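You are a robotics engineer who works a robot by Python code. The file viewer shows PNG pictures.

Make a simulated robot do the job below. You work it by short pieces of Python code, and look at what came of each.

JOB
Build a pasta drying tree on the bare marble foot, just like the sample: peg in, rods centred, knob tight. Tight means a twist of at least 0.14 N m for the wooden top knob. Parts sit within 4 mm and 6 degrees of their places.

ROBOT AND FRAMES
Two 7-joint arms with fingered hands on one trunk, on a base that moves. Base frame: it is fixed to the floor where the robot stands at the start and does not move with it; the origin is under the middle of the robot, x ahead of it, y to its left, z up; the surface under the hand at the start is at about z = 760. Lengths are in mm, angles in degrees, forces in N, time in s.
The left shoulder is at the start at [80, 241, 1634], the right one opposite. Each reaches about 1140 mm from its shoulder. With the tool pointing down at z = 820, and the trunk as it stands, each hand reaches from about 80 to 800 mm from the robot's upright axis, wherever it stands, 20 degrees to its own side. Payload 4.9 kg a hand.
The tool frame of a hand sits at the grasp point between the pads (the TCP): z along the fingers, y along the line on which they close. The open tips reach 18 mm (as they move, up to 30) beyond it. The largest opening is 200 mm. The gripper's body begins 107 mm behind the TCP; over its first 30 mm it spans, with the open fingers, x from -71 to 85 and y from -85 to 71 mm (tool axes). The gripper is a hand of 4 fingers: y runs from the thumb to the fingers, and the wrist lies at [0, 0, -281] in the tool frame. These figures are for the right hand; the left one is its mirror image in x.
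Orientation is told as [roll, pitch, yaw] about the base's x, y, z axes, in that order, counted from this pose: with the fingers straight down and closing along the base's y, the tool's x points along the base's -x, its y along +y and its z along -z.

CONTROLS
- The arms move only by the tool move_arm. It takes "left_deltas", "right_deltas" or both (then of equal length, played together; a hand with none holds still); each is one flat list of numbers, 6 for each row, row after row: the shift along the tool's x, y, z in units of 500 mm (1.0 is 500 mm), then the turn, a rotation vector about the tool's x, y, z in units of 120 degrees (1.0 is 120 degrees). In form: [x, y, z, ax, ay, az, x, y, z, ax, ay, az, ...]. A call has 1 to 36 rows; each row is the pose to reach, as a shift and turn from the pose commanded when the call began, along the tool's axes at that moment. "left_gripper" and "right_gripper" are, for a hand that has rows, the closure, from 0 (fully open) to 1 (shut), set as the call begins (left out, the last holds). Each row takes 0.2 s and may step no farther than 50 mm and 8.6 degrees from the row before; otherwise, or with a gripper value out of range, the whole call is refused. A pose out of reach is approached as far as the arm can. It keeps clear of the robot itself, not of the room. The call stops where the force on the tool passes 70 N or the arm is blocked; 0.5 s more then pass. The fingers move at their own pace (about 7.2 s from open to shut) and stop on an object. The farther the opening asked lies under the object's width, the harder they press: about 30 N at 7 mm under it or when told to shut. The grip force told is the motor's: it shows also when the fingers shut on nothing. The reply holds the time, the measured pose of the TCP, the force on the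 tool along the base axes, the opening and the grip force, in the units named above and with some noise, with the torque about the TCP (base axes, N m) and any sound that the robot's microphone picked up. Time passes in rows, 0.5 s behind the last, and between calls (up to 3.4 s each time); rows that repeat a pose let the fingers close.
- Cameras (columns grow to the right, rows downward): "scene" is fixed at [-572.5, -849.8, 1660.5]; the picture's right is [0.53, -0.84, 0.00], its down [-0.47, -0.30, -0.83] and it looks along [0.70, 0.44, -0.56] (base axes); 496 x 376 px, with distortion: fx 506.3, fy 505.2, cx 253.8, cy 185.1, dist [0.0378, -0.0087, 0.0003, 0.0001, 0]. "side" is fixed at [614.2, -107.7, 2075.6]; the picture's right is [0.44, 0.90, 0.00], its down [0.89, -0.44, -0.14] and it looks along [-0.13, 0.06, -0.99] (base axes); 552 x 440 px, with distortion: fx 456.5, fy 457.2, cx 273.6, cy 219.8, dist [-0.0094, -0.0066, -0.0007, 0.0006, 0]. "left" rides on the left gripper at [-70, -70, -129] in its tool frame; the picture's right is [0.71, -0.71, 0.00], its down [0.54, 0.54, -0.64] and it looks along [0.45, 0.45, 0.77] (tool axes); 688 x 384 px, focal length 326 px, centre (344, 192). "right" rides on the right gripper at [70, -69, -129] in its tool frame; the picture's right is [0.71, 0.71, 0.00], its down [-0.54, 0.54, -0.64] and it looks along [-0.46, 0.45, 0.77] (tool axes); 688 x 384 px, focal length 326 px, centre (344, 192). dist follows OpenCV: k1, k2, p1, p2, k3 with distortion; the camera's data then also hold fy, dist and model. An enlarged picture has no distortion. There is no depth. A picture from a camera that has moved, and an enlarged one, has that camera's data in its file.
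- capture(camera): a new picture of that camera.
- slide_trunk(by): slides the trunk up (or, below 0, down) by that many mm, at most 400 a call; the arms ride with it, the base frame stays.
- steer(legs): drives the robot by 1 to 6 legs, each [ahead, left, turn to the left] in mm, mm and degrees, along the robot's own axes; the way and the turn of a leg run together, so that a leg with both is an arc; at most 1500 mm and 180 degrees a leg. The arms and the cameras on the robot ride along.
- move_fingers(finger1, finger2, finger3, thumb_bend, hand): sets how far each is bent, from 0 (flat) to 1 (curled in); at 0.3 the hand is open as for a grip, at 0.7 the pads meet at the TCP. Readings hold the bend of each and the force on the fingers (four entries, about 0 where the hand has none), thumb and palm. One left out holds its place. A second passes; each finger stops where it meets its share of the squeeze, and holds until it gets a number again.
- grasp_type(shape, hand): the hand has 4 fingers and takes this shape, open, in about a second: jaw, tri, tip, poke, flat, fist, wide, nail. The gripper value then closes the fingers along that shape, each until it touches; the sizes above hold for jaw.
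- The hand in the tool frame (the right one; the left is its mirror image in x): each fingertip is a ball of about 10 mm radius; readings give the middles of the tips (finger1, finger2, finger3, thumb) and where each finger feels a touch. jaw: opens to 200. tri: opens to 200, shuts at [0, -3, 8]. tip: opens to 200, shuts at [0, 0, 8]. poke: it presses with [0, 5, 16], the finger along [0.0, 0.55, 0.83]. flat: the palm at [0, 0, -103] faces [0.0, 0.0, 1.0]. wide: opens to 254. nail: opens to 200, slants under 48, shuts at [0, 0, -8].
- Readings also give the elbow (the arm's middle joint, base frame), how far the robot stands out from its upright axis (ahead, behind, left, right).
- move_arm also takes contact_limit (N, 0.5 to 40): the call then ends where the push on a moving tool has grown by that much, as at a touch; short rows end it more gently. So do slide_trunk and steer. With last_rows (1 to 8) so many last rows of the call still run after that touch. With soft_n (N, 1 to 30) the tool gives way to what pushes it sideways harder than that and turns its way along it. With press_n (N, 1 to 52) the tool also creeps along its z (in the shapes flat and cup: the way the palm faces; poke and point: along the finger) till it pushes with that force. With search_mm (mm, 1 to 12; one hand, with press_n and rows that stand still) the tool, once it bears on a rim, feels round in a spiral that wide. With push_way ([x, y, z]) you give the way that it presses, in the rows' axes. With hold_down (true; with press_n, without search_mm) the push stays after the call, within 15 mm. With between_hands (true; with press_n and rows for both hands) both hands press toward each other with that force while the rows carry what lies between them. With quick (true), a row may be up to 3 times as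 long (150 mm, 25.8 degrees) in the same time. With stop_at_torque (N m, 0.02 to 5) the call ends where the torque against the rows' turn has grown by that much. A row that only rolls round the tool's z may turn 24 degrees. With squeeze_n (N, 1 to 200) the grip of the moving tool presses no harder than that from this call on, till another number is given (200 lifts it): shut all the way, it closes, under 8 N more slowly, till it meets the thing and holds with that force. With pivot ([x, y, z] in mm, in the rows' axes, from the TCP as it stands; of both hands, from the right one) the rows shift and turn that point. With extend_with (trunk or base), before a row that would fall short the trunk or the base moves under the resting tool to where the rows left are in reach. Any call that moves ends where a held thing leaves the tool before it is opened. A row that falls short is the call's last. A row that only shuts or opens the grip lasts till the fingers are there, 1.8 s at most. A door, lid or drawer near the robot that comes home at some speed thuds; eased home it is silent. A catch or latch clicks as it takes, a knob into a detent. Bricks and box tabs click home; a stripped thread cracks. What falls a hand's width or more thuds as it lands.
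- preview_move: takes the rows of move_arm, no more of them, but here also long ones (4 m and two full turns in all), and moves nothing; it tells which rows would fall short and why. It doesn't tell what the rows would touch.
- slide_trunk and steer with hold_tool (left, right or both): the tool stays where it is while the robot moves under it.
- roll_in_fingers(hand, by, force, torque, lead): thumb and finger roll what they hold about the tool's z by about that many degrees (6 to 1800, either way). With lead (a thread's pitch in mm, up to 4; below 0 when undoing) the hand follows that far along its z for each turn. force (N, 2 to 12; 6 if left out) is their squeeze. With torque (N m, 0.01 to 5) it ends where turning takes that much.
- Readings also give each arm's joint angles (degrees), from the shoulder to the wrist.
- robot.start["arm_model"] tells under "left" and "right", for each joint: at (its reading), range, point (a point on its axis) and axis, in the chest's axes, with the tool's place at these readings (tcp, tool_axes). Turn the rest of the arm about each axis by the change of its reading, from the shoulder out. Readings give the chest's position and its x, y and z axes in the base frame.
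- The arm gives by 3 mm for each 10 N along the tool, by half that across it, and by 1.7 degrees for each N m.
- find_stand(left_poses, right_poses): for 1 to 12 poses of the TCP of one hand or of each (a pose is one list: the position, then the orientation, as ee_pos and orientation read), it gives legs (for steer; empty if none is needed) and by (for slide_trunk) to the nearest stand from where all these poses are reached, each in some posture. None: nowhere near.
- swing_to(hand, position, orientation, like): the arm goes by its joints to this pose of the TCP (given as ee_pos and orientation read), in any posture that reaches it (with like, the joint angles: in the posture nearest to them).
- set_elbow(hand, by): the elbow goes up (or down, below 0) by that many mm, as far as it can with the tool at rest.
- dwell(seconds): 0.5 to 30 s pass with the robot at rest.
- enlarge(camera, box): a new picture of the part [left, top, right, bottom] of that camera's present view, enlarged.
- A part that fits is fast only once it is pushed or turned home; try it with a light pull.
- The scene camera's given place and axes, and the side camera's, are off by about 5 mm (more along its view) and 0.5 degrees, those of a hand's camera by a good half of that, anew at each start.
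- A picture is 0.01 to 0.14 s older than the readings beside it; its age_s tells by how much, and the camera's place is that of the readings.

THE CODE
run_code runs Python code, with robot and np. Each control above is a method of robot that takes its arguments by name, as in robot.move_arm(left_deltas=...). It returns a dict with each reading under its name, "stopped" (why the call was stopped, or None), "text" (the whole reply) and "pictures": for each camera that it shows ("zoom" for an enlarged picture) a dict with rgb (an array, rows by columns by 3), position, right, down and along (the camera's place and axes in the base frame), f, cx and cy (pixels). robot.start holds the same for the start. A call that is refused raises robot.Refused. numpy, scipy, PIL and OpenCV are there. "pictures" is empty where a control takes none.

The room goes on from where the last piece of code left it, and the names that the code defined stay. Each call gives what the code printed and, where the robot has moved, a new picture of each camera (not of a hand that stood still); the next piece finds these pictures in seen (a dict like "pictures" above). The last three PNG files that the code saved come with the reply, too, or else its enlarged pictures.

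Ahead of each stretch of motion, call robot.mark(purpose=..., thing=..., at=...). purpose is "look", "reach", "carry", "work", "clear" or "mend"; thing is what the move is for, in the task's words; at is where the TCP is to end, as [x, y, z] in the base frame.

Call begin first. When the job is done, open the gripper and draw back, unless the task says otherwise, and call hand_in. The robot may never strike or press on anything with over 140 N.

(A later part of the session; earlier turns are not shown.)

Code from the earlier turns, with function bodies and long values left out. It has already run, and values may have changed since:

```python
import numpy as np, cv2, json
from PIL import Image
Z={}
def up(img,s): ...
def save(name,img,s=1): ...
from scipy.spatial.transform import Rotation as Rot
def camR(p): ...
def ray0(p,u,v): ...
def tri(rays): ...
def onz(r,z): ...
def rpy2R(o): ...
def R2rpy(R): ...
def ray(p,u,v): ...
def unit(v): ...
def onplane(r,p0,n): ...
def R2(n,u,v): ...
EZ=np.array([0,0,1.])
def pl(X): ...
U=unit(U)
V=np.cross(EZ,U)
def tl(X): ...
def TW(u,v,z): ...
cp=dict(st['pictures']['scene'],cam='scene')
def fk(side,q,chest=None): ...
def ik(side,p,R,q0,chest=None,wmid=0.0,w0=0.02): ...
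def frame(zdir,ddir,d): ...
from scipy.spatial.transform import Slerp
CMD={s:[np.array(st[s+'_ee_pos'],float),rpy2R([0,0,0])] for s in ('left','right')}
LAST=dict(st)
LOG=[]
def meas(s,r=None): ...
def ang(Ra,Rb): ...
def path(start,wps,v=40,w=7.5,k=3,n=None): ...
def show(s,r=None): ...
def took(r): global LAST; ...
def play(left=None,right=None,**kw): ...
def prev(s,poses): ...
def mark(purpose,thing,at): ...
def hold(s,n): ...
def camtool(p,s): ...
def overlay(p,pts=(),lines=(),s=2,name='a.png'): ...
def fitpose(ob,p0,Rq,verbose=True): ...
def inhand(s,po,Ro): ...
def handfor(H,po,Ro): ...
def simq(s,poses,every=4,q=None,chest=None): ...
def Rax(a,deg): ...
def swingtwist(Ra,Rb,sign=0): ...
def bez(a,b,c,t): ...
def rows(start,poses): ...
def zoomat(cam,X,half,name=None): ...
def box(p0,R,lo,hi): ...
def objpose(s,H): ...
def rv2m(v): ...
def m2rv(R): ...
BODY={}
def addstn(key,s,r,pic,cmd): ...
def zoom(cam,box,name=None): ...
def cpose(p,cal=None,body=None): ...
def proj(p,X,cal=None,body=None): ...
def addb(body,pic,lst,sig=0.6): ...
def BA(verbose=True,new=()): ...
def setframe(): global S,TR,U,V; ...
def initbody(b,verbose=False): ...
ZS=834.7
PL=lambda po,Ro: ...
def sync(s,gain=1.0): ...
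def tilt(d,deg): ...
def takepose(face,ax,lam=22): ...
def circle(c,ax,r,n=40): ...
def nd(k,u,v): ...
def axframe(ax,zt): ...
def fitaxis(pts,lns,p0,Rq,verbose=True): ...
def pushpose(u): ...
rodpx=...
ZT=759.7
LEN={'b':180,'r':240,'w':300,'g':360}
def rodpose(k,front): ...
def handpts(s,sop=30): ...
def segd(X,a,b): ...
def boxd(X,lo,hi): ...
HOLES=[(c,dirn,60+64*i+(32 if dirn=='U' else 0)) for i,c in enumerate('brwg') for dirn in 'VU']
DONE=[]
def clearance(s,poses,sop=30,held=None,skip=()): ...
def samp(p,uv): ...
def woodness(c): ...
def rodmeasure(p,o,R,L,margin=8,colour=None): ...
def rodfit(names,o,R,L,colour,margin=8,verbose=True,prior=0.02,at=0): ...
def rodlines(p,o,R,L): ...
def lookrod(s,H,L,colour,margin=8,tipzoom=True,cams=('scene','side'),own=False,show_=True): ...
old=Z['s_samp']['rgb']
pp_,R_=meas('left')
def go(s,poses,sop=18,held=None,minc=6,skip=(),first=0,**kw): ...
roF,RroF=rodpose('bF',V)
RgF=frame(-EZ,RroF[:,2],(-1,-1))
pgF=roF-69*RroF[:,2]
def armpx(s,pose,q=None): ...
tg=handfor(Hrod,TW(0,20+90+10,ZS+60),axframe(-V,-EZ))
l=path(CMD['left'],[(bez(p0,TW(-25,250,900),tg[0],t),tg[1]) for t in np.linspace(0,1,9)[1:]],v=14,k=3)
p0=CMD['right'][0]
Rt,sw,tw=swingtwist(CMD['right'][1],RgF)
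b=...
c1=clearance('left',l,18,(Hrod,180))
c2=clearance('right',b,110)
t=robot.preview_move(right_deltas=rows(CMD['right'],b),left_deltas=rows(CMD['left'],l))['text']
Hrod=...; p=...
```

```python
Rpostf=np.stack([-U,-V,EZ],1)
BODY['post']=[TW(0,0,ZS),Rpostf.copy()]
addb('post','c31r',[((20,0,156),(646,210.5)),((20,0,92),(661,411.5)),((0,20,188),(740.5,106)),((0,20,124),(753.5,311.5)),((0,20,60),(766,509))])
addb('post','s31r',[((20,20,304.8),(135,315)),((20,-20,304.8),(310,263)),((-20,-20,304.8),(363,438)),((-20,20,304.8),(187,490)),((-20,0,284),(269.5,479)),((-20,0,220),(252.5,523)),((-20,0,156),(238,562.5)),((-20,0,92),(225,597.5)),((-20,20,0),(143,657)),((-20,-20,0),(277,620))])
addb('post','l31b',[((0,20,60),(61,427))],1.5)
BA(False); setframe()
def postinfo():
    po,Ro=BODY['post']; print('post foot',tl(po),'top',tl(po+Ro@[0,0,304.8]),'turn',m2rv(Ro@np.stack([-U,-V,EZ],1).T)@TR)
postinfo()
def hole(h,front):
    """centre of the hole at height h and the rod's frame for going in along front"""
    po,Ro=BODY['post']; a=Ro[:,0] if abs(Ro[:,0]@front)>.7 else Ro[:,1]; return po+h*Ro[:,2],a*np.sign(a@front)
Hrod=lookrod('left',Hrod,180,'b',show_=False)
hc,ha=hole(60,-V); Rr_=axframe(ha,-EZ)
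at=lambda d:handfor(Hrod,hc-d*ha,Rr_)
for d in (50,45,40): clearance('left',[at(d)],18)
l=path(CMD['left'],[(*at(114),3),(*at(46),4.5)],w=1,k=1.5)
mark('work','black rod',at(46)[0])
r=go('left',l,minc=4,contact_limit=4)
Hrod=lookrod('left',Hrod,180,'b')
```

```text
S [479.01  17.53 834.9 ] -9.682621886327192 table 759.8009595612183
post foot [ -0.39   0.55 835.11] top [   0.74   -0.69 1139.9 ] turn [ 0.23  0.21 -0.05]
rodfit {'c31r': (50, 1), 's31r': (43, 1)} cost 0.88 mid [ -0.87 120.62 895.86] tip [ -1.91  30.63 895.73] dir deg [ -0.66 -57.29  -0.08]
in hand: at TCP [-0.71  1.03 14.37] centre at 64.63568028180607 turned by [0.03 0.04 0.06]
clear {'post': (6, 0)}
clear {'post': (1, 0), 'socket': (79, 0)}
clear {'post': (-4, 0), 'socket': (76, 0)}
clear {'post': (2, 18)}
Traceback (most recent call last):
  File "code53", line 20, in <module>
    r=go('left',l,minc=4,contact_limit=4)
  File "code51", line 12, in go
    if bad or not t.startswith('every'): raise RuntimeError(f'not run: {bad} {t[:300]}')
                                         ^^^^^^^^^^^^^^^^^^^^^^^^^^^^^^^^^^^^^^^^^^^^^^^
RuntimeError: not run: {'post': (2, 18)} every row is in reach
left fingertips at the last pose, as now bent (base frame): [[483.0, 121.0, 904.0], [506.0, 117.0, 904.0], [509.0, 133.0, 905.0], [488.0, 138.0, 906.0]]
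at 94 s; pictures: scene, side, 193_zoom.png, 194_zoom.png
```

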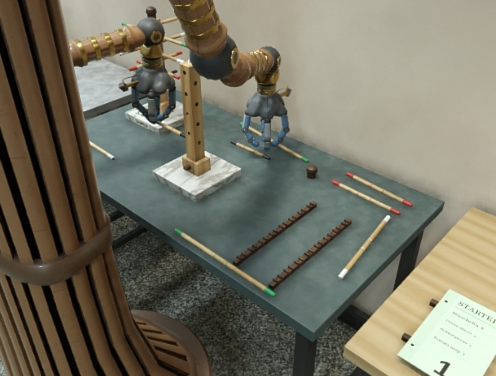

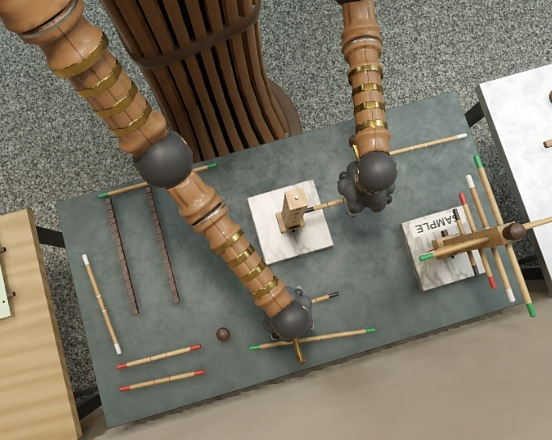

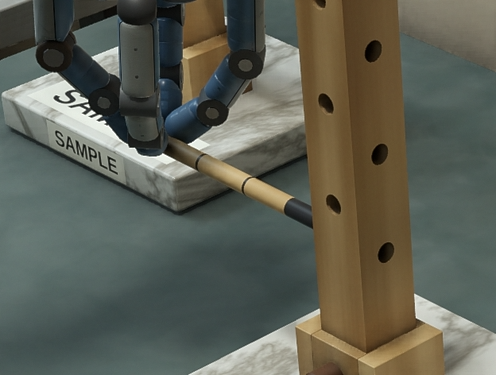

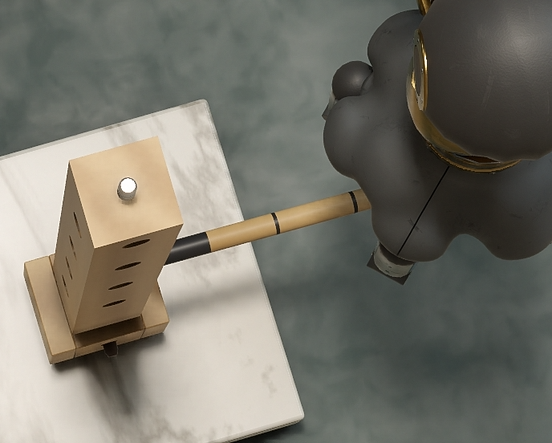

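```python
l=path(CMD['left'],[(*at(114),3),(*at(51),4.5)],w=1,k=1.5)
mark('work','black rod',at(51)[0])
r=go('left',l,minc=4,contact_limit=4)
Hrod=lookrod('left',Hrod,180,'b')
```

```text
clear {'post': (7, 17)}
left t=98.1 uvz [ -1.49 115.67 910.7 ] off cmd [-1.21 -0.01  0.7 ] [ 0.03 -0.06  0.17] F [0.3, -0.2, 0.0] T [-0.01, 0.02, -0.01] w 19.0 gf 10.0
   tips [[-14.8, -3.1, 5.4], [2.0, 14.4, 5.6], [14.6, 1.9, 6.3], [-0.3, -13.6, 4.9]] ff [7.0, 6.9, 7.1, 0.0, 5.3, 0.0] q [-86.5, -7.8, 61.4, 100.0, 1.8, -97.4, -28.8] chest [6.6, 0.9, 1633.6]
   extra {'left_touch': [[-10.3, 1.3, 14.2], [-0.5, 10.1, 12.2], [11.2, -0.9, 14.3], [3.8, -12.0, 13.9]], "left joints allow a turn about the tool's z of": [150.0, -200.0]}
rodfit {'c32r': (28, 0), 's32r': (13, 0)} cost 0.18 mid [ -0.05  51.31 895.05] tip [ -0.13 -38.69 894.94] dir deg [ -0.05 -57.3   -0.07]
in hand: at TCP [-0.71  1.14 14.81] centre at 64.59144046606737 turned by [-0.12 -0.12  0.  ]
at 98 s; pictures: scene, left, side, a.png, b.png
```

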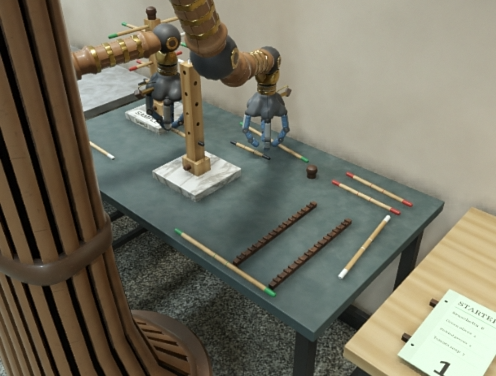

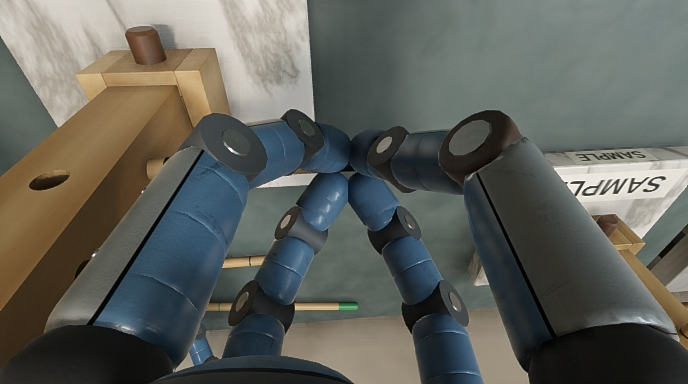

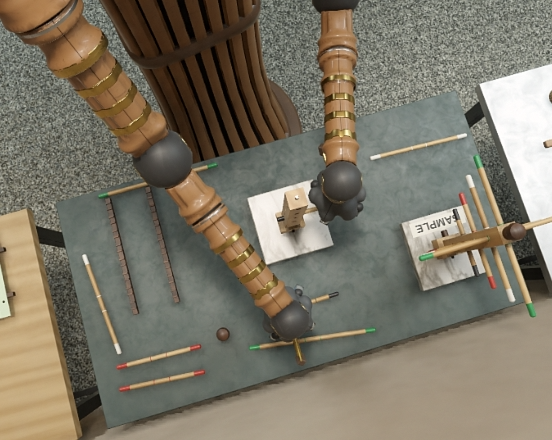

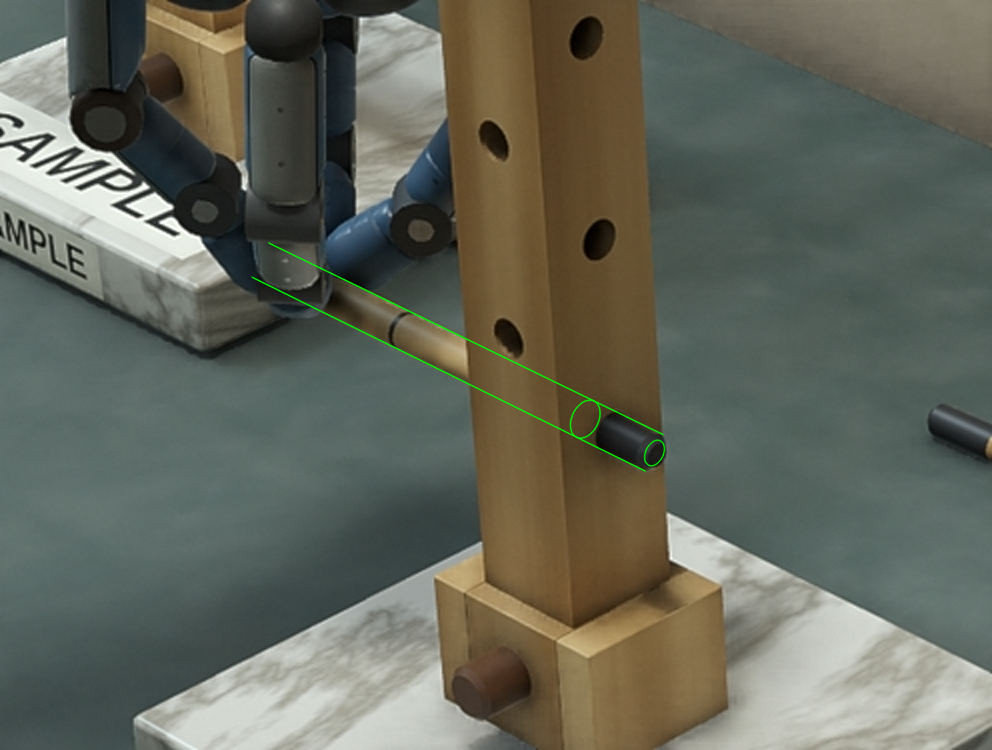

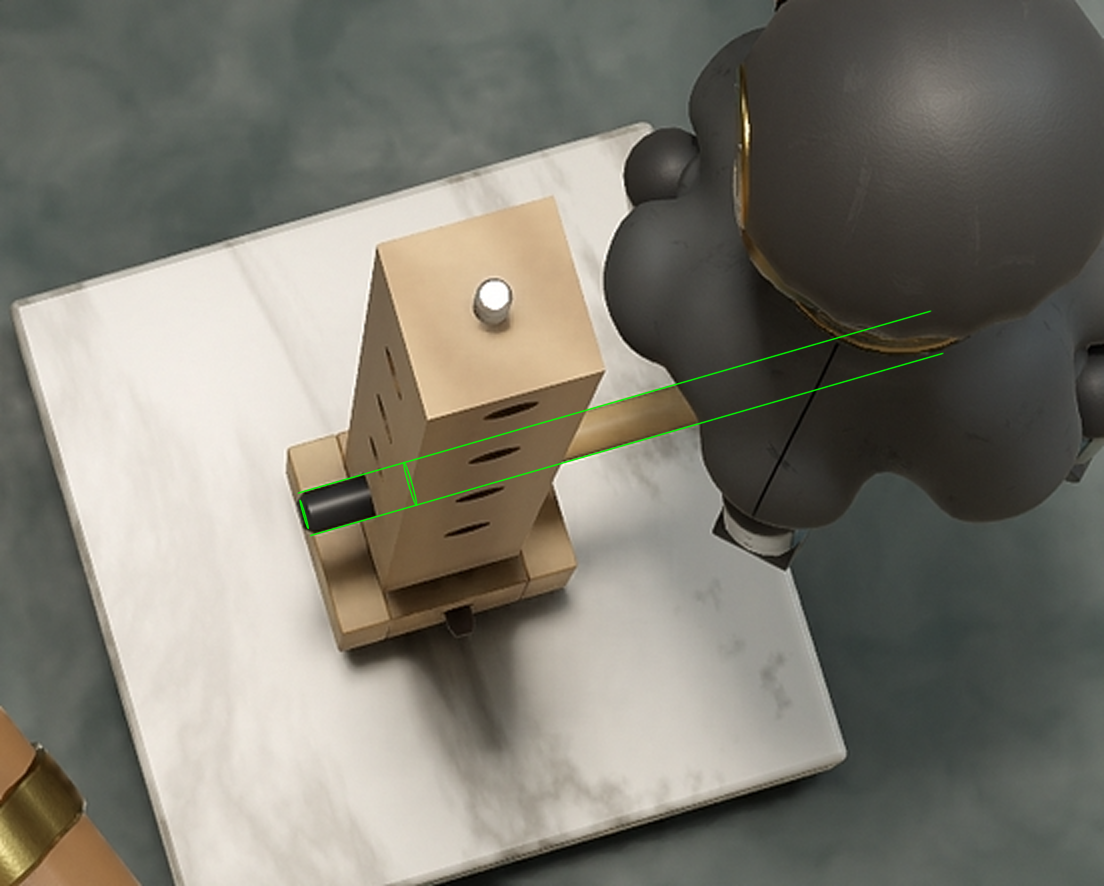

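```python
def pushplan(s,hc,ha,L,d0,dfront,tip,lean=38,off=7.3,short=0.8):
    Rp_=frame(tilt(ha,lean),ha,dfront); pose=lambda d,dz=1.0:(hc-(d+L/2+off)*ha+[0,0,dz]-Rp_@np.array(tip,float),Rp_)
    p0,Rs=CMD[s]; t0=p0+Rs@np.array(tip,float); t2=pose(d0+5,-0.5); t2=t2[0]+Rp_@np.array(tip,float)
    t1=t0+((t2-t0)@ha-2)*ha+[0,0,2]; sl=Slerp([0,1],Rot.from_matrix([Rs,Rp_]))
    wps=[(bez(t0,t1,t2,t)-sl(t).as_matrix()@np.array(tip,float),sl(t).as_matrix(),7) for t in np.linspace(0,1,9)[1:]]
    return wps+[(*pose(short),5)],pose
wps,ppose=pushplan('left',hc,ha,180,51.3,(-1,1),(22.5,0,8))
l=hold('left',1)+path(CMD['left'],wps,w=6,k=2)
tp=np.array([[-22.5,0,8],[0,22.5,8],[22.5,0,8],[0,-22.5,8]])
for p,R in l[:12]: print(segd(p+tp@R.T,hc+38*ha,hc-(141.3-6)*ha).round(1)-6,end=' ')
mark('work','black rod',l[-1][0])
r=go('left',l,sop=22,minc=4,left_gripper=0.875)
def centred(h,front,colour,pics=True):
    hc,ha=hole(h,front); L=LEN[colour]; n=str(len(LOG)); names=[]
    for cam in ('scene','side'):
        nm={'scene':'c','side':'s'}[cam]+n+'m'; zoomat(cam,hc,L/2+35,nm); names.append(nm)
    o,R=rodfit(names,hc,axframe(ha,-EZ),L,colour,8,prior=0.2)
    print('off centre',round(float((o-hc)@ha),2),'(+ is too far)')
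    if pics:
        for nm,fn in zip(names,('a.png','b.png')): overlay(Z[nm],[],[circle(hc+ha*s_,ha,r_) for s_,r_ in ((L/2,4),(-L/2,4),(L/2-30,6),(30-L/2,6))],name=fn)
    return (o-hc)@ha
centred(60,-V,'b')
```

```text
[10.9 10.6 11.4 12. ] [11.2 10.8 11.4 12.1] [12.5 11.5 11.3 12.6] [14.7 12.5 11.9 14.4] [17.4 13.2 12.7 17.1] [20.3 13.6 13.2 20. ] [23.2 13.7 13.3 23. ] [26.3 13.5 12.9 26. ] [29.3 13.2 12.1 28.7] [31.  13.2  9.5 29.2] [31.2 13.4  4.9 27.6] [31.3 13.5  0.1 26.4] clear {'post': (7, 0), 'socket': (77, 21), 'srods': (39, 9)}
left t=103.4 uvz [-16.79  90.03 913.  ] off cmd [-0.91 -0.6   0.41] [0.09 0.1  0.1 ] F [0.4, -0.4, -0.3] T [-0.03, -0.01, -0.02] w 25.4 gf 0.1
   tips [[-22.0, -0.2, 8.8], [-1.1, 23.1, 8.4], [21.4, -0.7, 8.0], [0.3, -21.6, 7.3]] ff [0.1, 0.0, 0.0, 0.0, 0.0, 0.0] q [-70.4, -10.6, 64.5, 92.6, 47.3, -90.6, -49.1] chest [5.6, 1.1, 1635.4]
   extra {"left joints allow a turn about the tool's z of": [140.0, -220.0]}
rodfit {'c33m': (14, 2), 's33m': (25, 2)} cost 0.75 mid [ -0.06  -1.54 894.53] tip [  2.14 -91.52 894.56] dir deg [  1.4  -57.28   0.02]
off centre 1.85 (+ is too far)
at 103 s; pictures: scene, left, side, a.png, b.png
```

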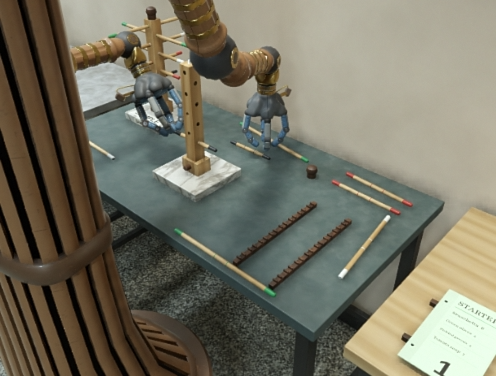

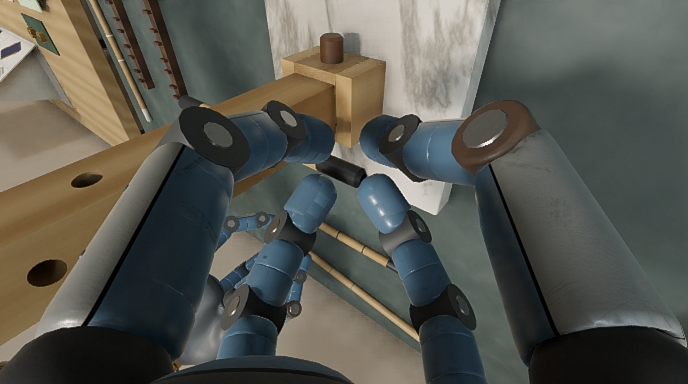

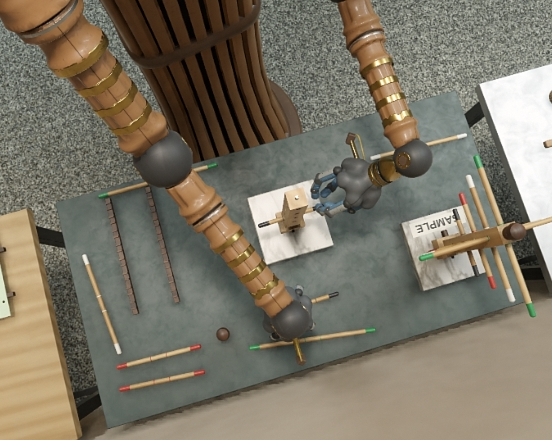

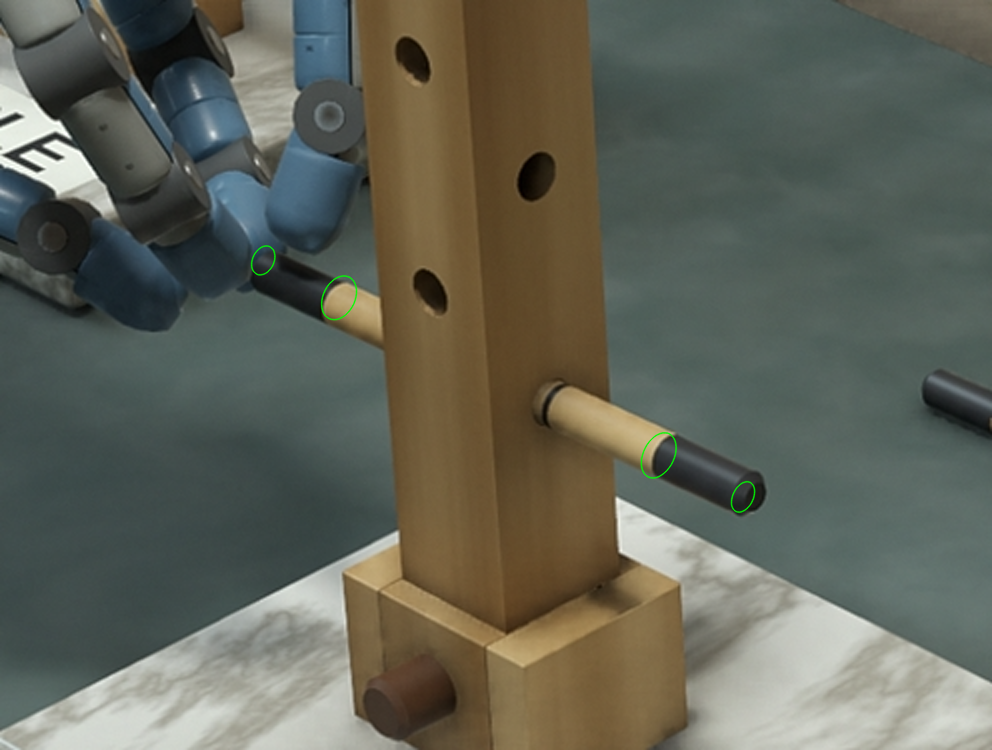

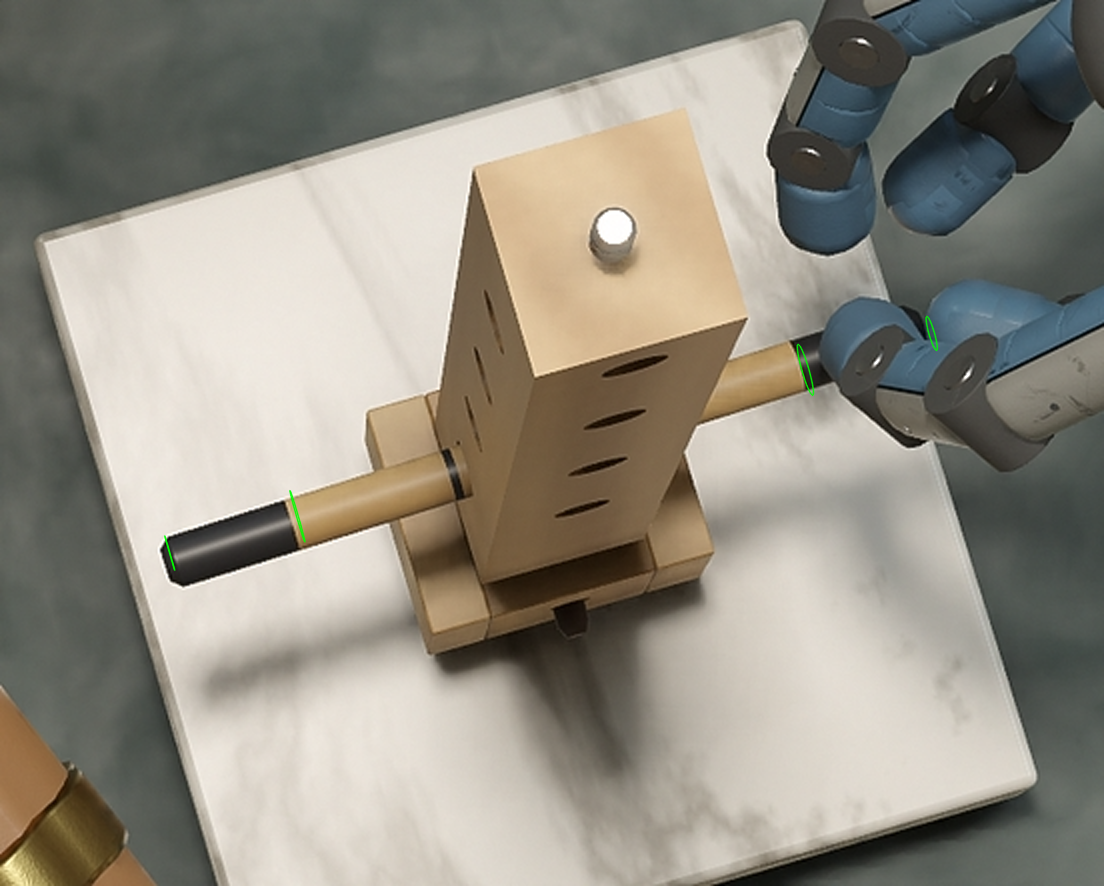

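```python
DONE.append(('b','V',60)); ZS=835.0; ZT=759.8
ROD={k:tuple(onz(R2(*e),ZT+6) for e in v) for k,v in rodpx.items()}
for k,names in dict(bF=['s_rodsF'],gF=['s_rodsF'],wL=['s_rodsL'],gN=['s1'],wR=['s_peg','s_hand'],r1=['s_hand','s_post'],r2=['s_hand','s_post']).items():
    a,b=ROD[k]; o,R=rodfit(names,(a+b)/2,axframe(b-a,-EZ),LEN[k[0]],k[0],4,verbose=False,prior=0.1); ROD[k]=(o-R[:,2]*LEN[k[0]]/2,o+R[:,2]*LEN[k[0]]/2); print(k,tl(ROD[k][0]),tl(ROD[k][1]))
def pickrod(s,k,front,goff,dfront,pre=1.5,squeeze=10,lift=16,name='rod'):
    ro,Rro=rodpose(k,front); Rg=CMD[s][1]; sync(s)
    pg=ro-goff*Rro[:,2]; pg[2]=ZT+19.7-pre
    mark('reach',name,pg)
    r=play(**{s:path(CMD[s],[(pg+[0,0,8],Rg,10),(pg,Rg,3)],k=2),s+'_gripper':0.87,'squeeze_n':squeeze})
    if np.linalg.norm(r[s+'_ft_force'])>12: raise RuntimeError('pressing too hard')
    r=play(**{s:hold(s,4),s+'_gripper':0.97,'squeeze_n':squeeze,'press_n':5})
    CMD[s][1]=Rg; sync(s)
    H=inhand(s,ro,axframe(Rro[:,2],Rg[:,2])); print('depth at pick',H[0][2])
    return H
Hrod=pickrod('right','bF',V,70,(-1,-1),name='black rod')
mark('carry','black rod',TW(115,0,942))
r=play(right=path(CMD['right'],[(CMD['right'][0]+[0,0,22],None)],v=7,k=1))
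Hrod=lookrod('right',Hrod,180,'b',margin=16)
```

```text
bF [ 236.42 -103.99  766.18] [234.17  75.99 767.69]
gF [ 309.01 -209.93  765.32] [359.41 146.5  768.73]
wL [-117.1   285.94  764.61] [-105.31  585.7   766.61]
gN [-228.9  -515.4   767.71] [-226.72 -155.42  765.03]
wR [ -75.84 -595.16  765.94] [ 222.22 -561.1   765.66]
r1 [ 255.86 -577.79  765.84] [ 264.89 -337.96  765.8 ]
r2 [ 315.59 -584.58  765.74] [ 334.69 -345.34  765.82]
right t=105.5 uvz [238.25 -83.65 778.5 ] off cmd [ 2.11 -0.01  0.5 ] [ 0.08  0.06 -0.22] F [-0.9, -0.1, 7.1] T [0.06, -0.03, 0.03] w 26.2 gf 0.1
   tips [[23.8, -0.2, 8.6], [-0.7, 22.5, 7.6], [-22.1, -0.2, 7.7], [0.2, -22.0, 7.9]] ff [0.8, 1.0, 1.9, 0.0, 3.0, 0.0] q [-12.1, 33.3, -0.5, 30.3, 0.5, -63.4, 156.7] chest [4.8, 1.7, 1634.2]
   extra {'right_touch': [[21.2, -0.5, 19.4], [0.1, 20.0, 18.5], [-19.6, -0.6, 19.1], [0.8, -22.6, 19.9]], "right joints allow a turn about the tool's z of": [20.0, -340.0]}
right t=107.0 uvz [238.46 -83.71 778.1 ] off cmd [ 2.31 -0.11  0.1 ] [ 0.08  0.06 -0.22] F [0.1, -2.1, 5.3] T [-0.01, -0.01, -0.01] w 19.5 gf 4.7
   tips [[16.4, -0.4, 5.5], [-0.5, 16.1, 6.2], [-16.0, 0.9, 5.8], [-0.2, -17.5, 7.8]] ff [3.4, 3.5, 3.9, 0.0, 3.9, 0.0] q [-12.1, 33.2, -0.5, 30.4, 0.4, -63.4, 156.8] chest [5.6, 0.6, 1633.6]
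   extra {'left_mean force': [-0.12, 0.1, -0.13], 'right_mean force': [0.59, -0.71, 3.13], 'right_touch': [[10.8, 4.1, 9.4], [4.2, 10.4, 10.3], [-10.6, -4.1, 10.0], [-5.3, -12.4, 10.1]], "right joints allow a turn about the tool's z of": [20.0, -340.0]}
   (resynced)
depth at pick 11.16756813789868
right t=108.5 uvz [235.55 -85.63 799.4 ] off cmd [-3.2 -1.4 -0.7] [ 0.08  0.06 -0.22] F [0.5, 0.2, 0.4] T [0.01, -0.05, 0.02] w 18.0 gf 9.7
   tips [[12.6, -3.0, 5.9], [-1.9, 13.0, 5.5], [-13.6, 0.6, 6.5], [-0.1, -14.9, 6.5]] ff [7.0, 6.9, 6.8, 0.0, 4.6, 0.1] q [-12.2, 29.5, -0.4, 40.1, 0.3, -69.5, 156.8] chest [5.9, 0.7, 1633.5]
   extra {'right_touch': [[10.2, 2.2, 14.5], [1.1, 10.0, 13.1], [-11.3, -0.4, 13.7], [-4.6, -14.3, 15.0]], "right joints allow a turn about the tool's z of": [20.0, -340.0]}
rodfit {'c36r': (5, 1), 's36r': (28, 1)} cost 0.1 mid [239.02 -11.96 775.57] tip [240.75  77.49 765.82] dir deg [ 1.1  56.95 -6.21]
in hand: at TCP [ 0.64  1.88 16.51] centre at 73.98467962474919 turned by [-4.72  4.74  1.81]
at 108 s; pictures: scene, right, side, a.png, b.png
```

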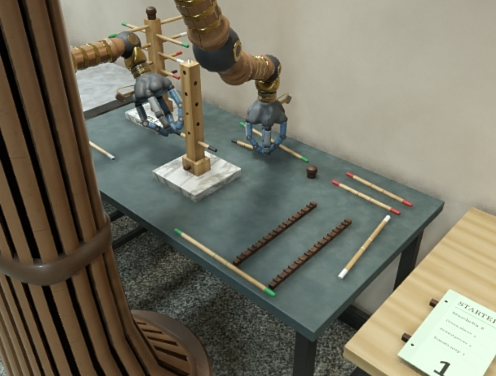

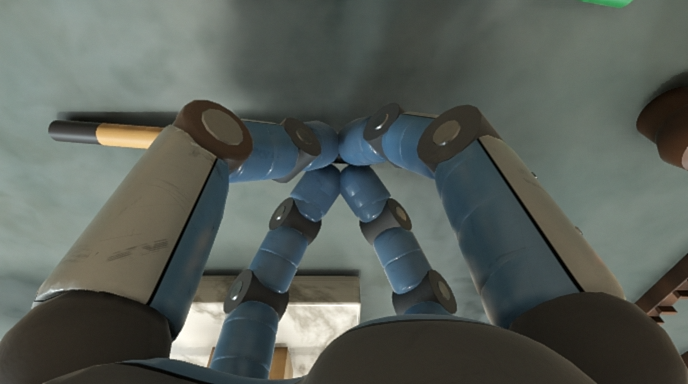

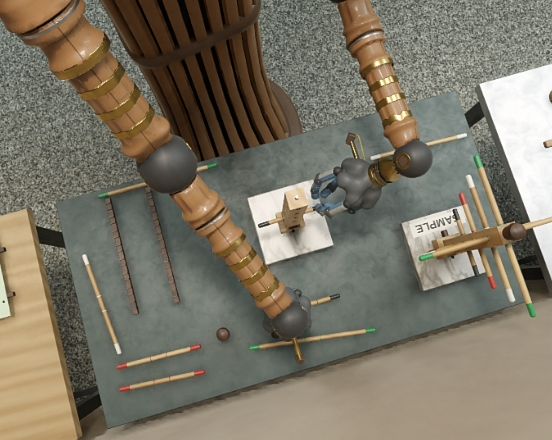

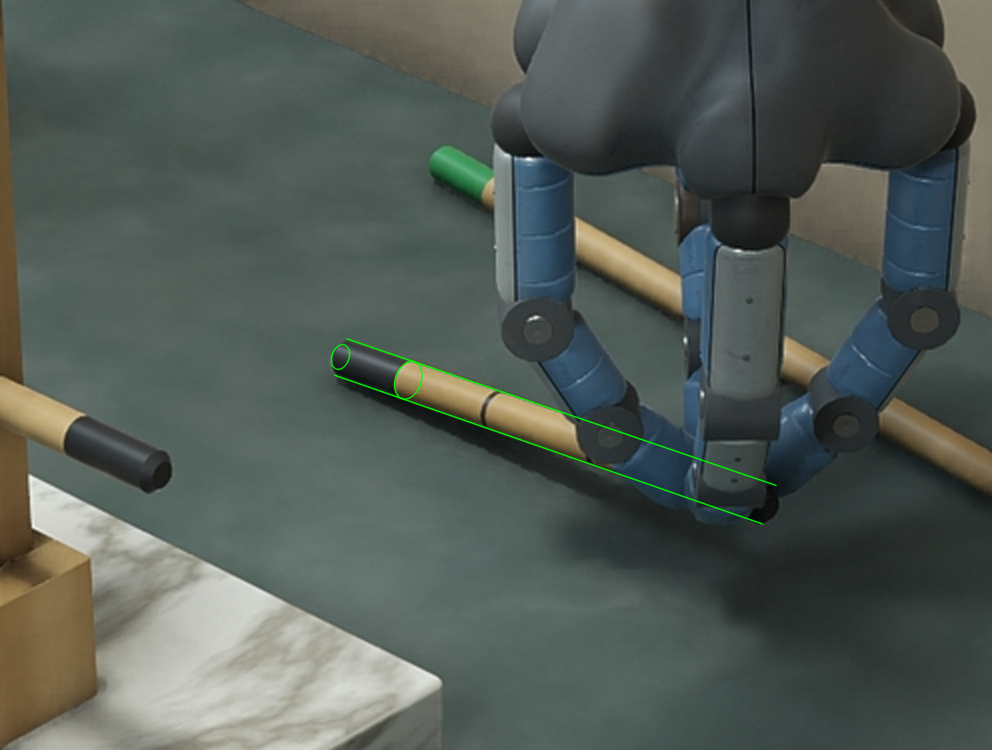

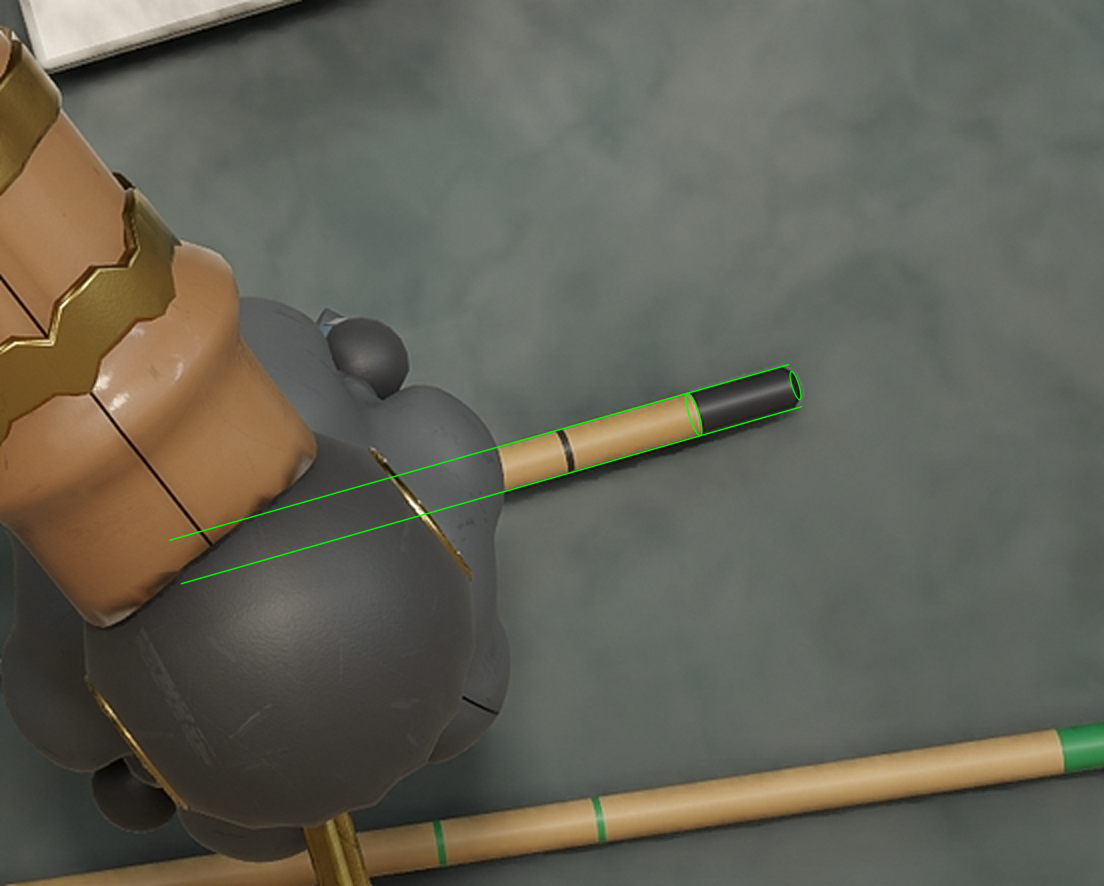

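```python
o,R=objpose('right',Hrod); a=R[:,2].copy(); a[2]=0
w1=handfor(Hrod,o+[0,0,28]-10*U,axframe(a,-EZ))
r=go('right',path(CMD['right'],[w1],v=8,w=2.5,k=2))
Hrod=lookrod('right',Hrod,180,'b',margin=20)
```

```text
clear {'table': (23, 0)}
right t=110.0 uvz [226.47 -85.96 819.8 ] off cmd [-1.92  0.31 -0.38] [-0.17  0.28  0.04] F [-0.8, 0.5, 0.3] T [0.0, 0.01, 0.03] w 18.8 gf 9.3
   tips [[13.9, -3.9, 5.7], [-2.4, 12.9, 5.3], [-13.4, 2.3, 7.0], [-0.1, -14.9, 6.5]] ff [7.2, 7.5, 7.3, 0.1, 4.9, 0.0] q [-10.9, 23.7, 1.6, 52.4, 5.3, -73.9, 152.3] chest [5.6, 0.5, 1633.6]
   extra {'right_touch': [[9.9, 1.9, 14.2], [1.0, 10.1, 12.1], [-10.3, -0.2, 13.8], [-4.1, -13.9, 14.9]], "right joints allow a turn about the tool's z of": [20.0, -340.0]}
rodfit {'c37r': (30, 1), 's37r': (36, 1)} cost 0.08 mid [229.48 -12.22 802.54] tip [231.01  77.75 800.69] dir deg [ 0.97 57.28 -1.18]
in hand: at TCP [ 1.28  1.64 15.99] centre at 74.08241930066997 turned by [-0.86  0.8  -0.13]
at 110 s; pictures: scene, right, side, a.png, b.png
```

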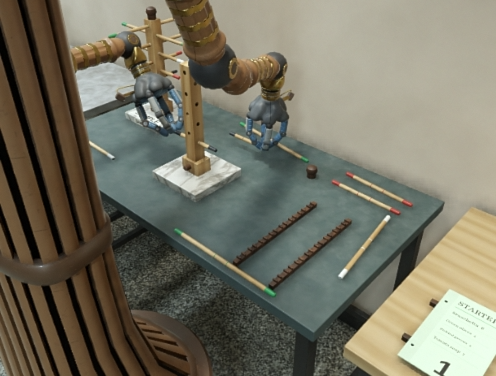

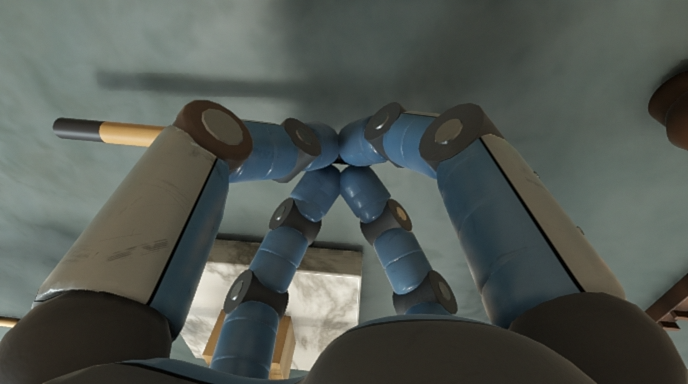

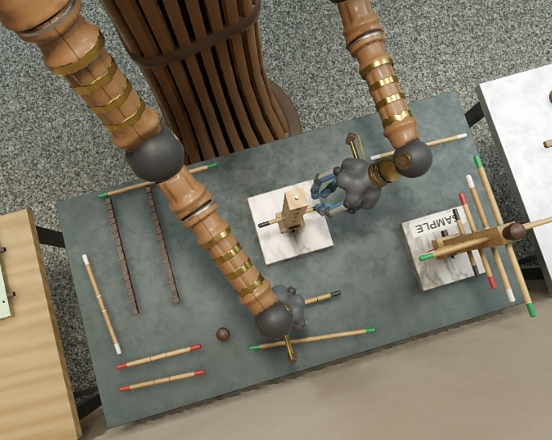

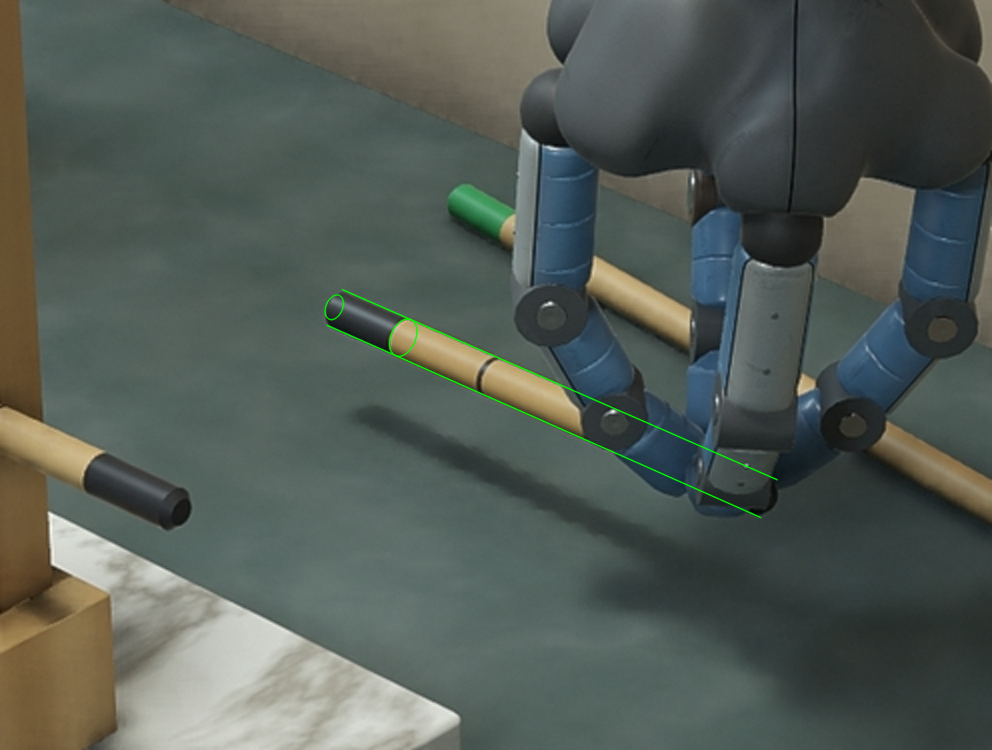

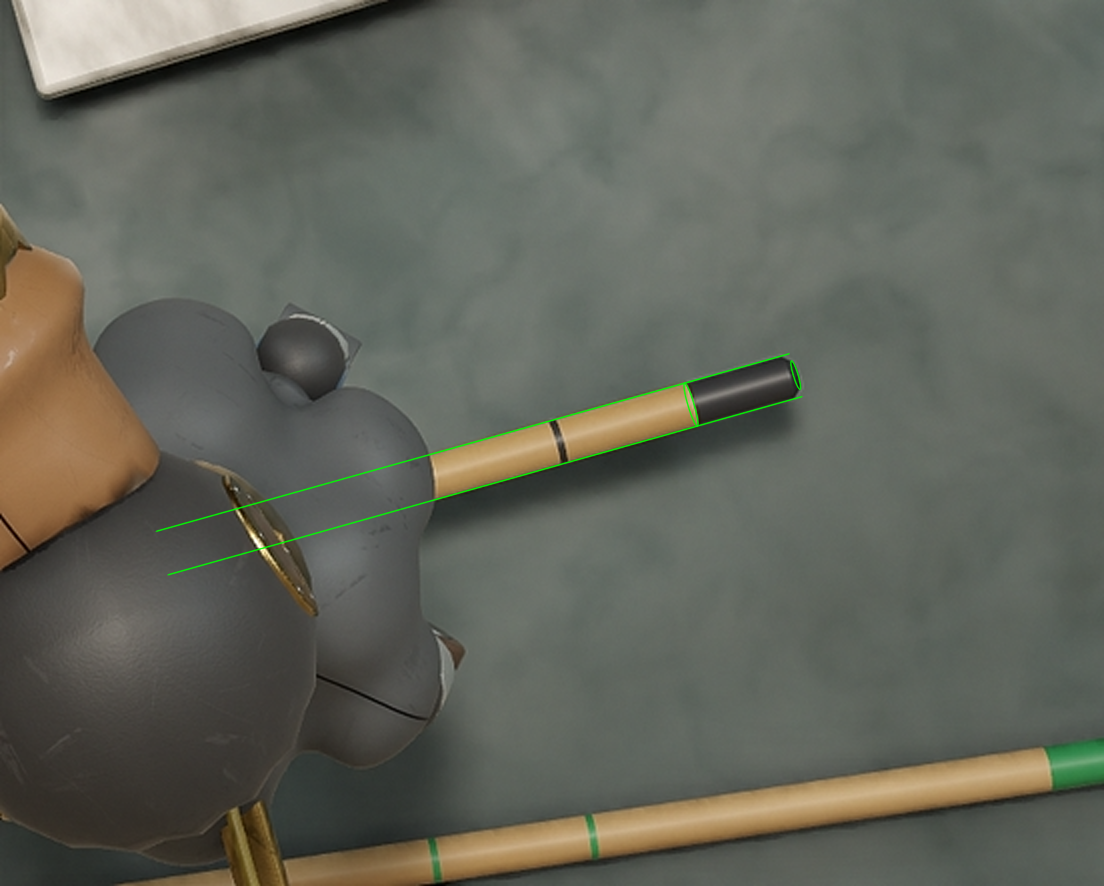

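```python
def armclear(s,poses,q=None,chest=None):
    q=np.array(LAST[s+'_joint angles']) if q is None else q; chest=LAST['chest position'] if chest is None else chest; out={}; Q=[]
    for i,(p,R) in enumerate(poses):
        q,e=ik(s,p,R,q,chest,wmid=0.3,w0=0.02); pts=fk(s,q,chest)[2]; Q.append(q)
        X=np.array([pts[3]*(1-t)+pts[5]*t for t in np.linspace(0,1,12)]); rr=np.interp(np.linspace(0,1,12),[0,.35,1],[68,52,42])
        d={'post':boxd(X,(-20,-20,790),(20,20,1155)),'spost':boxd(X,(175,385,700),(215,425,1185))}
        for nm,(u0,v0),lst in (('srods',(195,405),HOLES),('rods',(0,0),DONE)):
            if lst: d[nm]=np.min([segd(X,TW(u0,v0,ZS+h)-LEN[c]/2*(U if dn_=='U' else V),TW(u0,v0,ZS+h)+LEN[c]/2*(U if dn_=='U' else V))-6 for c,dn_,h in lst],0)
        for k,v in d.items():
            m=(v-rr).min()
            if k not in out or m<out[k][0]: out[k]=(round(float(m)),i)
    Q=np.array(Q); print(s,'arm',{k:v for k,v in out.items() if v[0]<100},'q end',q.round(),'min j6',Q[:,5].min().round(),'j7',Q[:,6].min().round(),Q[:,6].max().round(),'min j4',Q[:,3].min().round())
    return min(v[0] for v in out.values()),q
def curve(s,via,end,t0=0.,t1=1.,sign=0,start=None,m=12,v=None):
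    p0,Rs=start or CMD[s]; Rt,sw,tw=swingtwist(Rs,end[1],sign)
    return [(bez(p0,via,end[0],t),Rt(np.clip((t-t0)/(t1-t0),0,1)))+((v,) if v else ()) for t in np.linspace(0,1,m+1)[1:]]
def hover(k,front,goff,dfront,h=40):
    ro,Rro=rodpose(k,front); pg=ro-goff*Rro[:,2]; pg[2]=ZT+19+h; return pg,frame(-EZ,Rro[:,2],dfront)
def go2(l,b,heldl=None,heldr=None,sopl=25,sopr=25,minc=6,fl=0,fr=0,**kw):
    n=max(len(l),len(b)); l=l+[l[-1]]*(n-len(l)); b=b+[b[-1]]*(n-len(b))
    c1=clearance('left',l[fl:],sopl,heldl); c2=clearance('right',b[fr:],sopr,heldr); a1,_=armclear('left',l); a2,_=armclear('right',b)
    t=robot.preview_move(right_deltas=rows(CMD['right'],b),left_deltas=rows(CMD['left'],l))['text']
    if not t.startswith('every') or min(v[0] for v in list(c1.values())+list(c2.values()))<minc or min(a1,a2)<15: raise RuntimeError('not run: '+t[:400])
    print(n,'rows'); return play(left=l,right=b,**kw)
print('lobe gap',tl(onz(R2('s32r',604,290),1043)))
hc,ha=hole(92,-U); Rr_=axframe(ha,-EZ); at=lambda d:handfor(Hrod,hc-d*ha,Rr_)
b=path(CMD['right'],curve('right',TW(235,-40,930),at(120),0.05,1),v=14,w=6,k=3)
_,q=armclear('right',b+[at(d) for d in (90,60,30,0)]); clearance('right',[at(0)],16)
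p1=CMD['left'][0]+25*V+[0,0,8]
l=path(CMD['left'],[(p1,None,14)]+curve('left',TW(-150,300,930),hover('wL',-V,95,(-1,1)),0.1,0.95,start=(p1,CMD['left'][1])),v=30,k=3,n=len(b))
mark('carry','black rod',at(0)[0])
r=go2(l,b,heldr=(Hrod,180),sopr=16,sopl=28,fl=3,left_gripper=0.8)
Hrod=lookrod('right',Hrod,180,'b',own=True)
```

```text
lobe gap [ -12.23   37.28 1043.  ]
right arm {'post': (31, 23)} q end [ -12.   14.  -17.   84.    9. -103.   83.] min j6 -103.0 j7 77.0 151.0 min j4 51.0
clear {'post': (-5, 0), 'rods': (56, 0)}
clear {'post': (78, 0), 'table': (40, 16), 'srods': (45, 2), 'rods': (22, 0)}
clear {'post': (10, 19), 'socket': (78, 14), 'table': (37, 0), 'rods': (36, 18)}
left arm {'srods': (54, 5)} q end [-81. -32.  80.  76.  33. -73. -65.] min j6 -94.0 j7 -65.0 -50.0 min j4 76.0
right arm {'post': (79, 19)} q end [-11.  29. -15.  61.  11. -96.  77.] min j6 -96.0 j7 77.0 151.0 min j4 51.0
20 rows
left t=114.5 uvz [-108.89  531.13  818.8 ] off cmd [-1.34  0.61  0.  ] [-0.17 -0.11  0.24] F [-0.8, -0.6, 0.8] T [0.0, -0.02, 0.04] w 40.2 gf 0.1
   tips [[-30.3, 0.2, 7.6], [-0.6, 30.5, 7.8], [30.2, 0.0, 8.7], [-0.4, -30.7, 7.4]] ff [0.1, 0.1, 0.0, 0.0, 0.0, 0.1] q [-79.9, -32.9, 79.0, 77.1, 34.0, -73.0, -64.8] chest [6.4, 4.5, 1633.8]
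   extra {'right_touch': [[9.5, 2.1, 13.9], [0.0, 10.5, 12.2], [-10.4, -0.7, 14.2], [-4.6, -14.1, 14.8]], "left joints allow a turn about the tool's z of": [130.0, -260.0], "right joints allow a turn about the tool's z of": [100.0, -270.0]}
right t=114.5 uvz [193.2   -0.34 942.4 ] off cmd [-0.98 -0.39 -0.11] [ 0.07  0.01 -0.3 ] F [-0.2, -0.2, 1.0] T [-0.02, -0.03, 0.01] w 18.8 gf 10.5
   tips [[13.9, -3.9, 5.7], [-2.4, 12.9, 5.3], [-13.4, 2.3, 7.0], [-0.1, -14.9, 6.5]] ff [7.2, 7.4, 7.4, 0.1, 5.0, 0.0] q [-10.5, 28.4, -14.8, 63.2, 11.3, -96.8, 77.5] chest [6.4, 4.5, 1633.8]
   extra {'right_touch': [[9.5, 2.1, 13.9], [0.0, 10.5, 12.2], [-10.4, -0.7, 14.2], [-4.6, -14.1, 14.8]], "left joints allow a turn about the tool's z of": [130.0, -260.0], "right joints allow a turn about the tool's z of": [100.0, -270.0]}
rodfit {'c38r': (57, 1), 's38r': (36, 1), 'r38o': (13, 1)} cost 5.15 mid [120.05   0.9  928.06] tip [ 30.06   2.2  928.44] dir deg [-57.29   0.83   0.24]
in hand: at TCP [ 1.02  1.63 14.65] centre at 73.9823055940098 turned by [0.09 0.05 0.78]
at 114 s; pictures: scene, right, left, side, a.png, b.png, c.png
```

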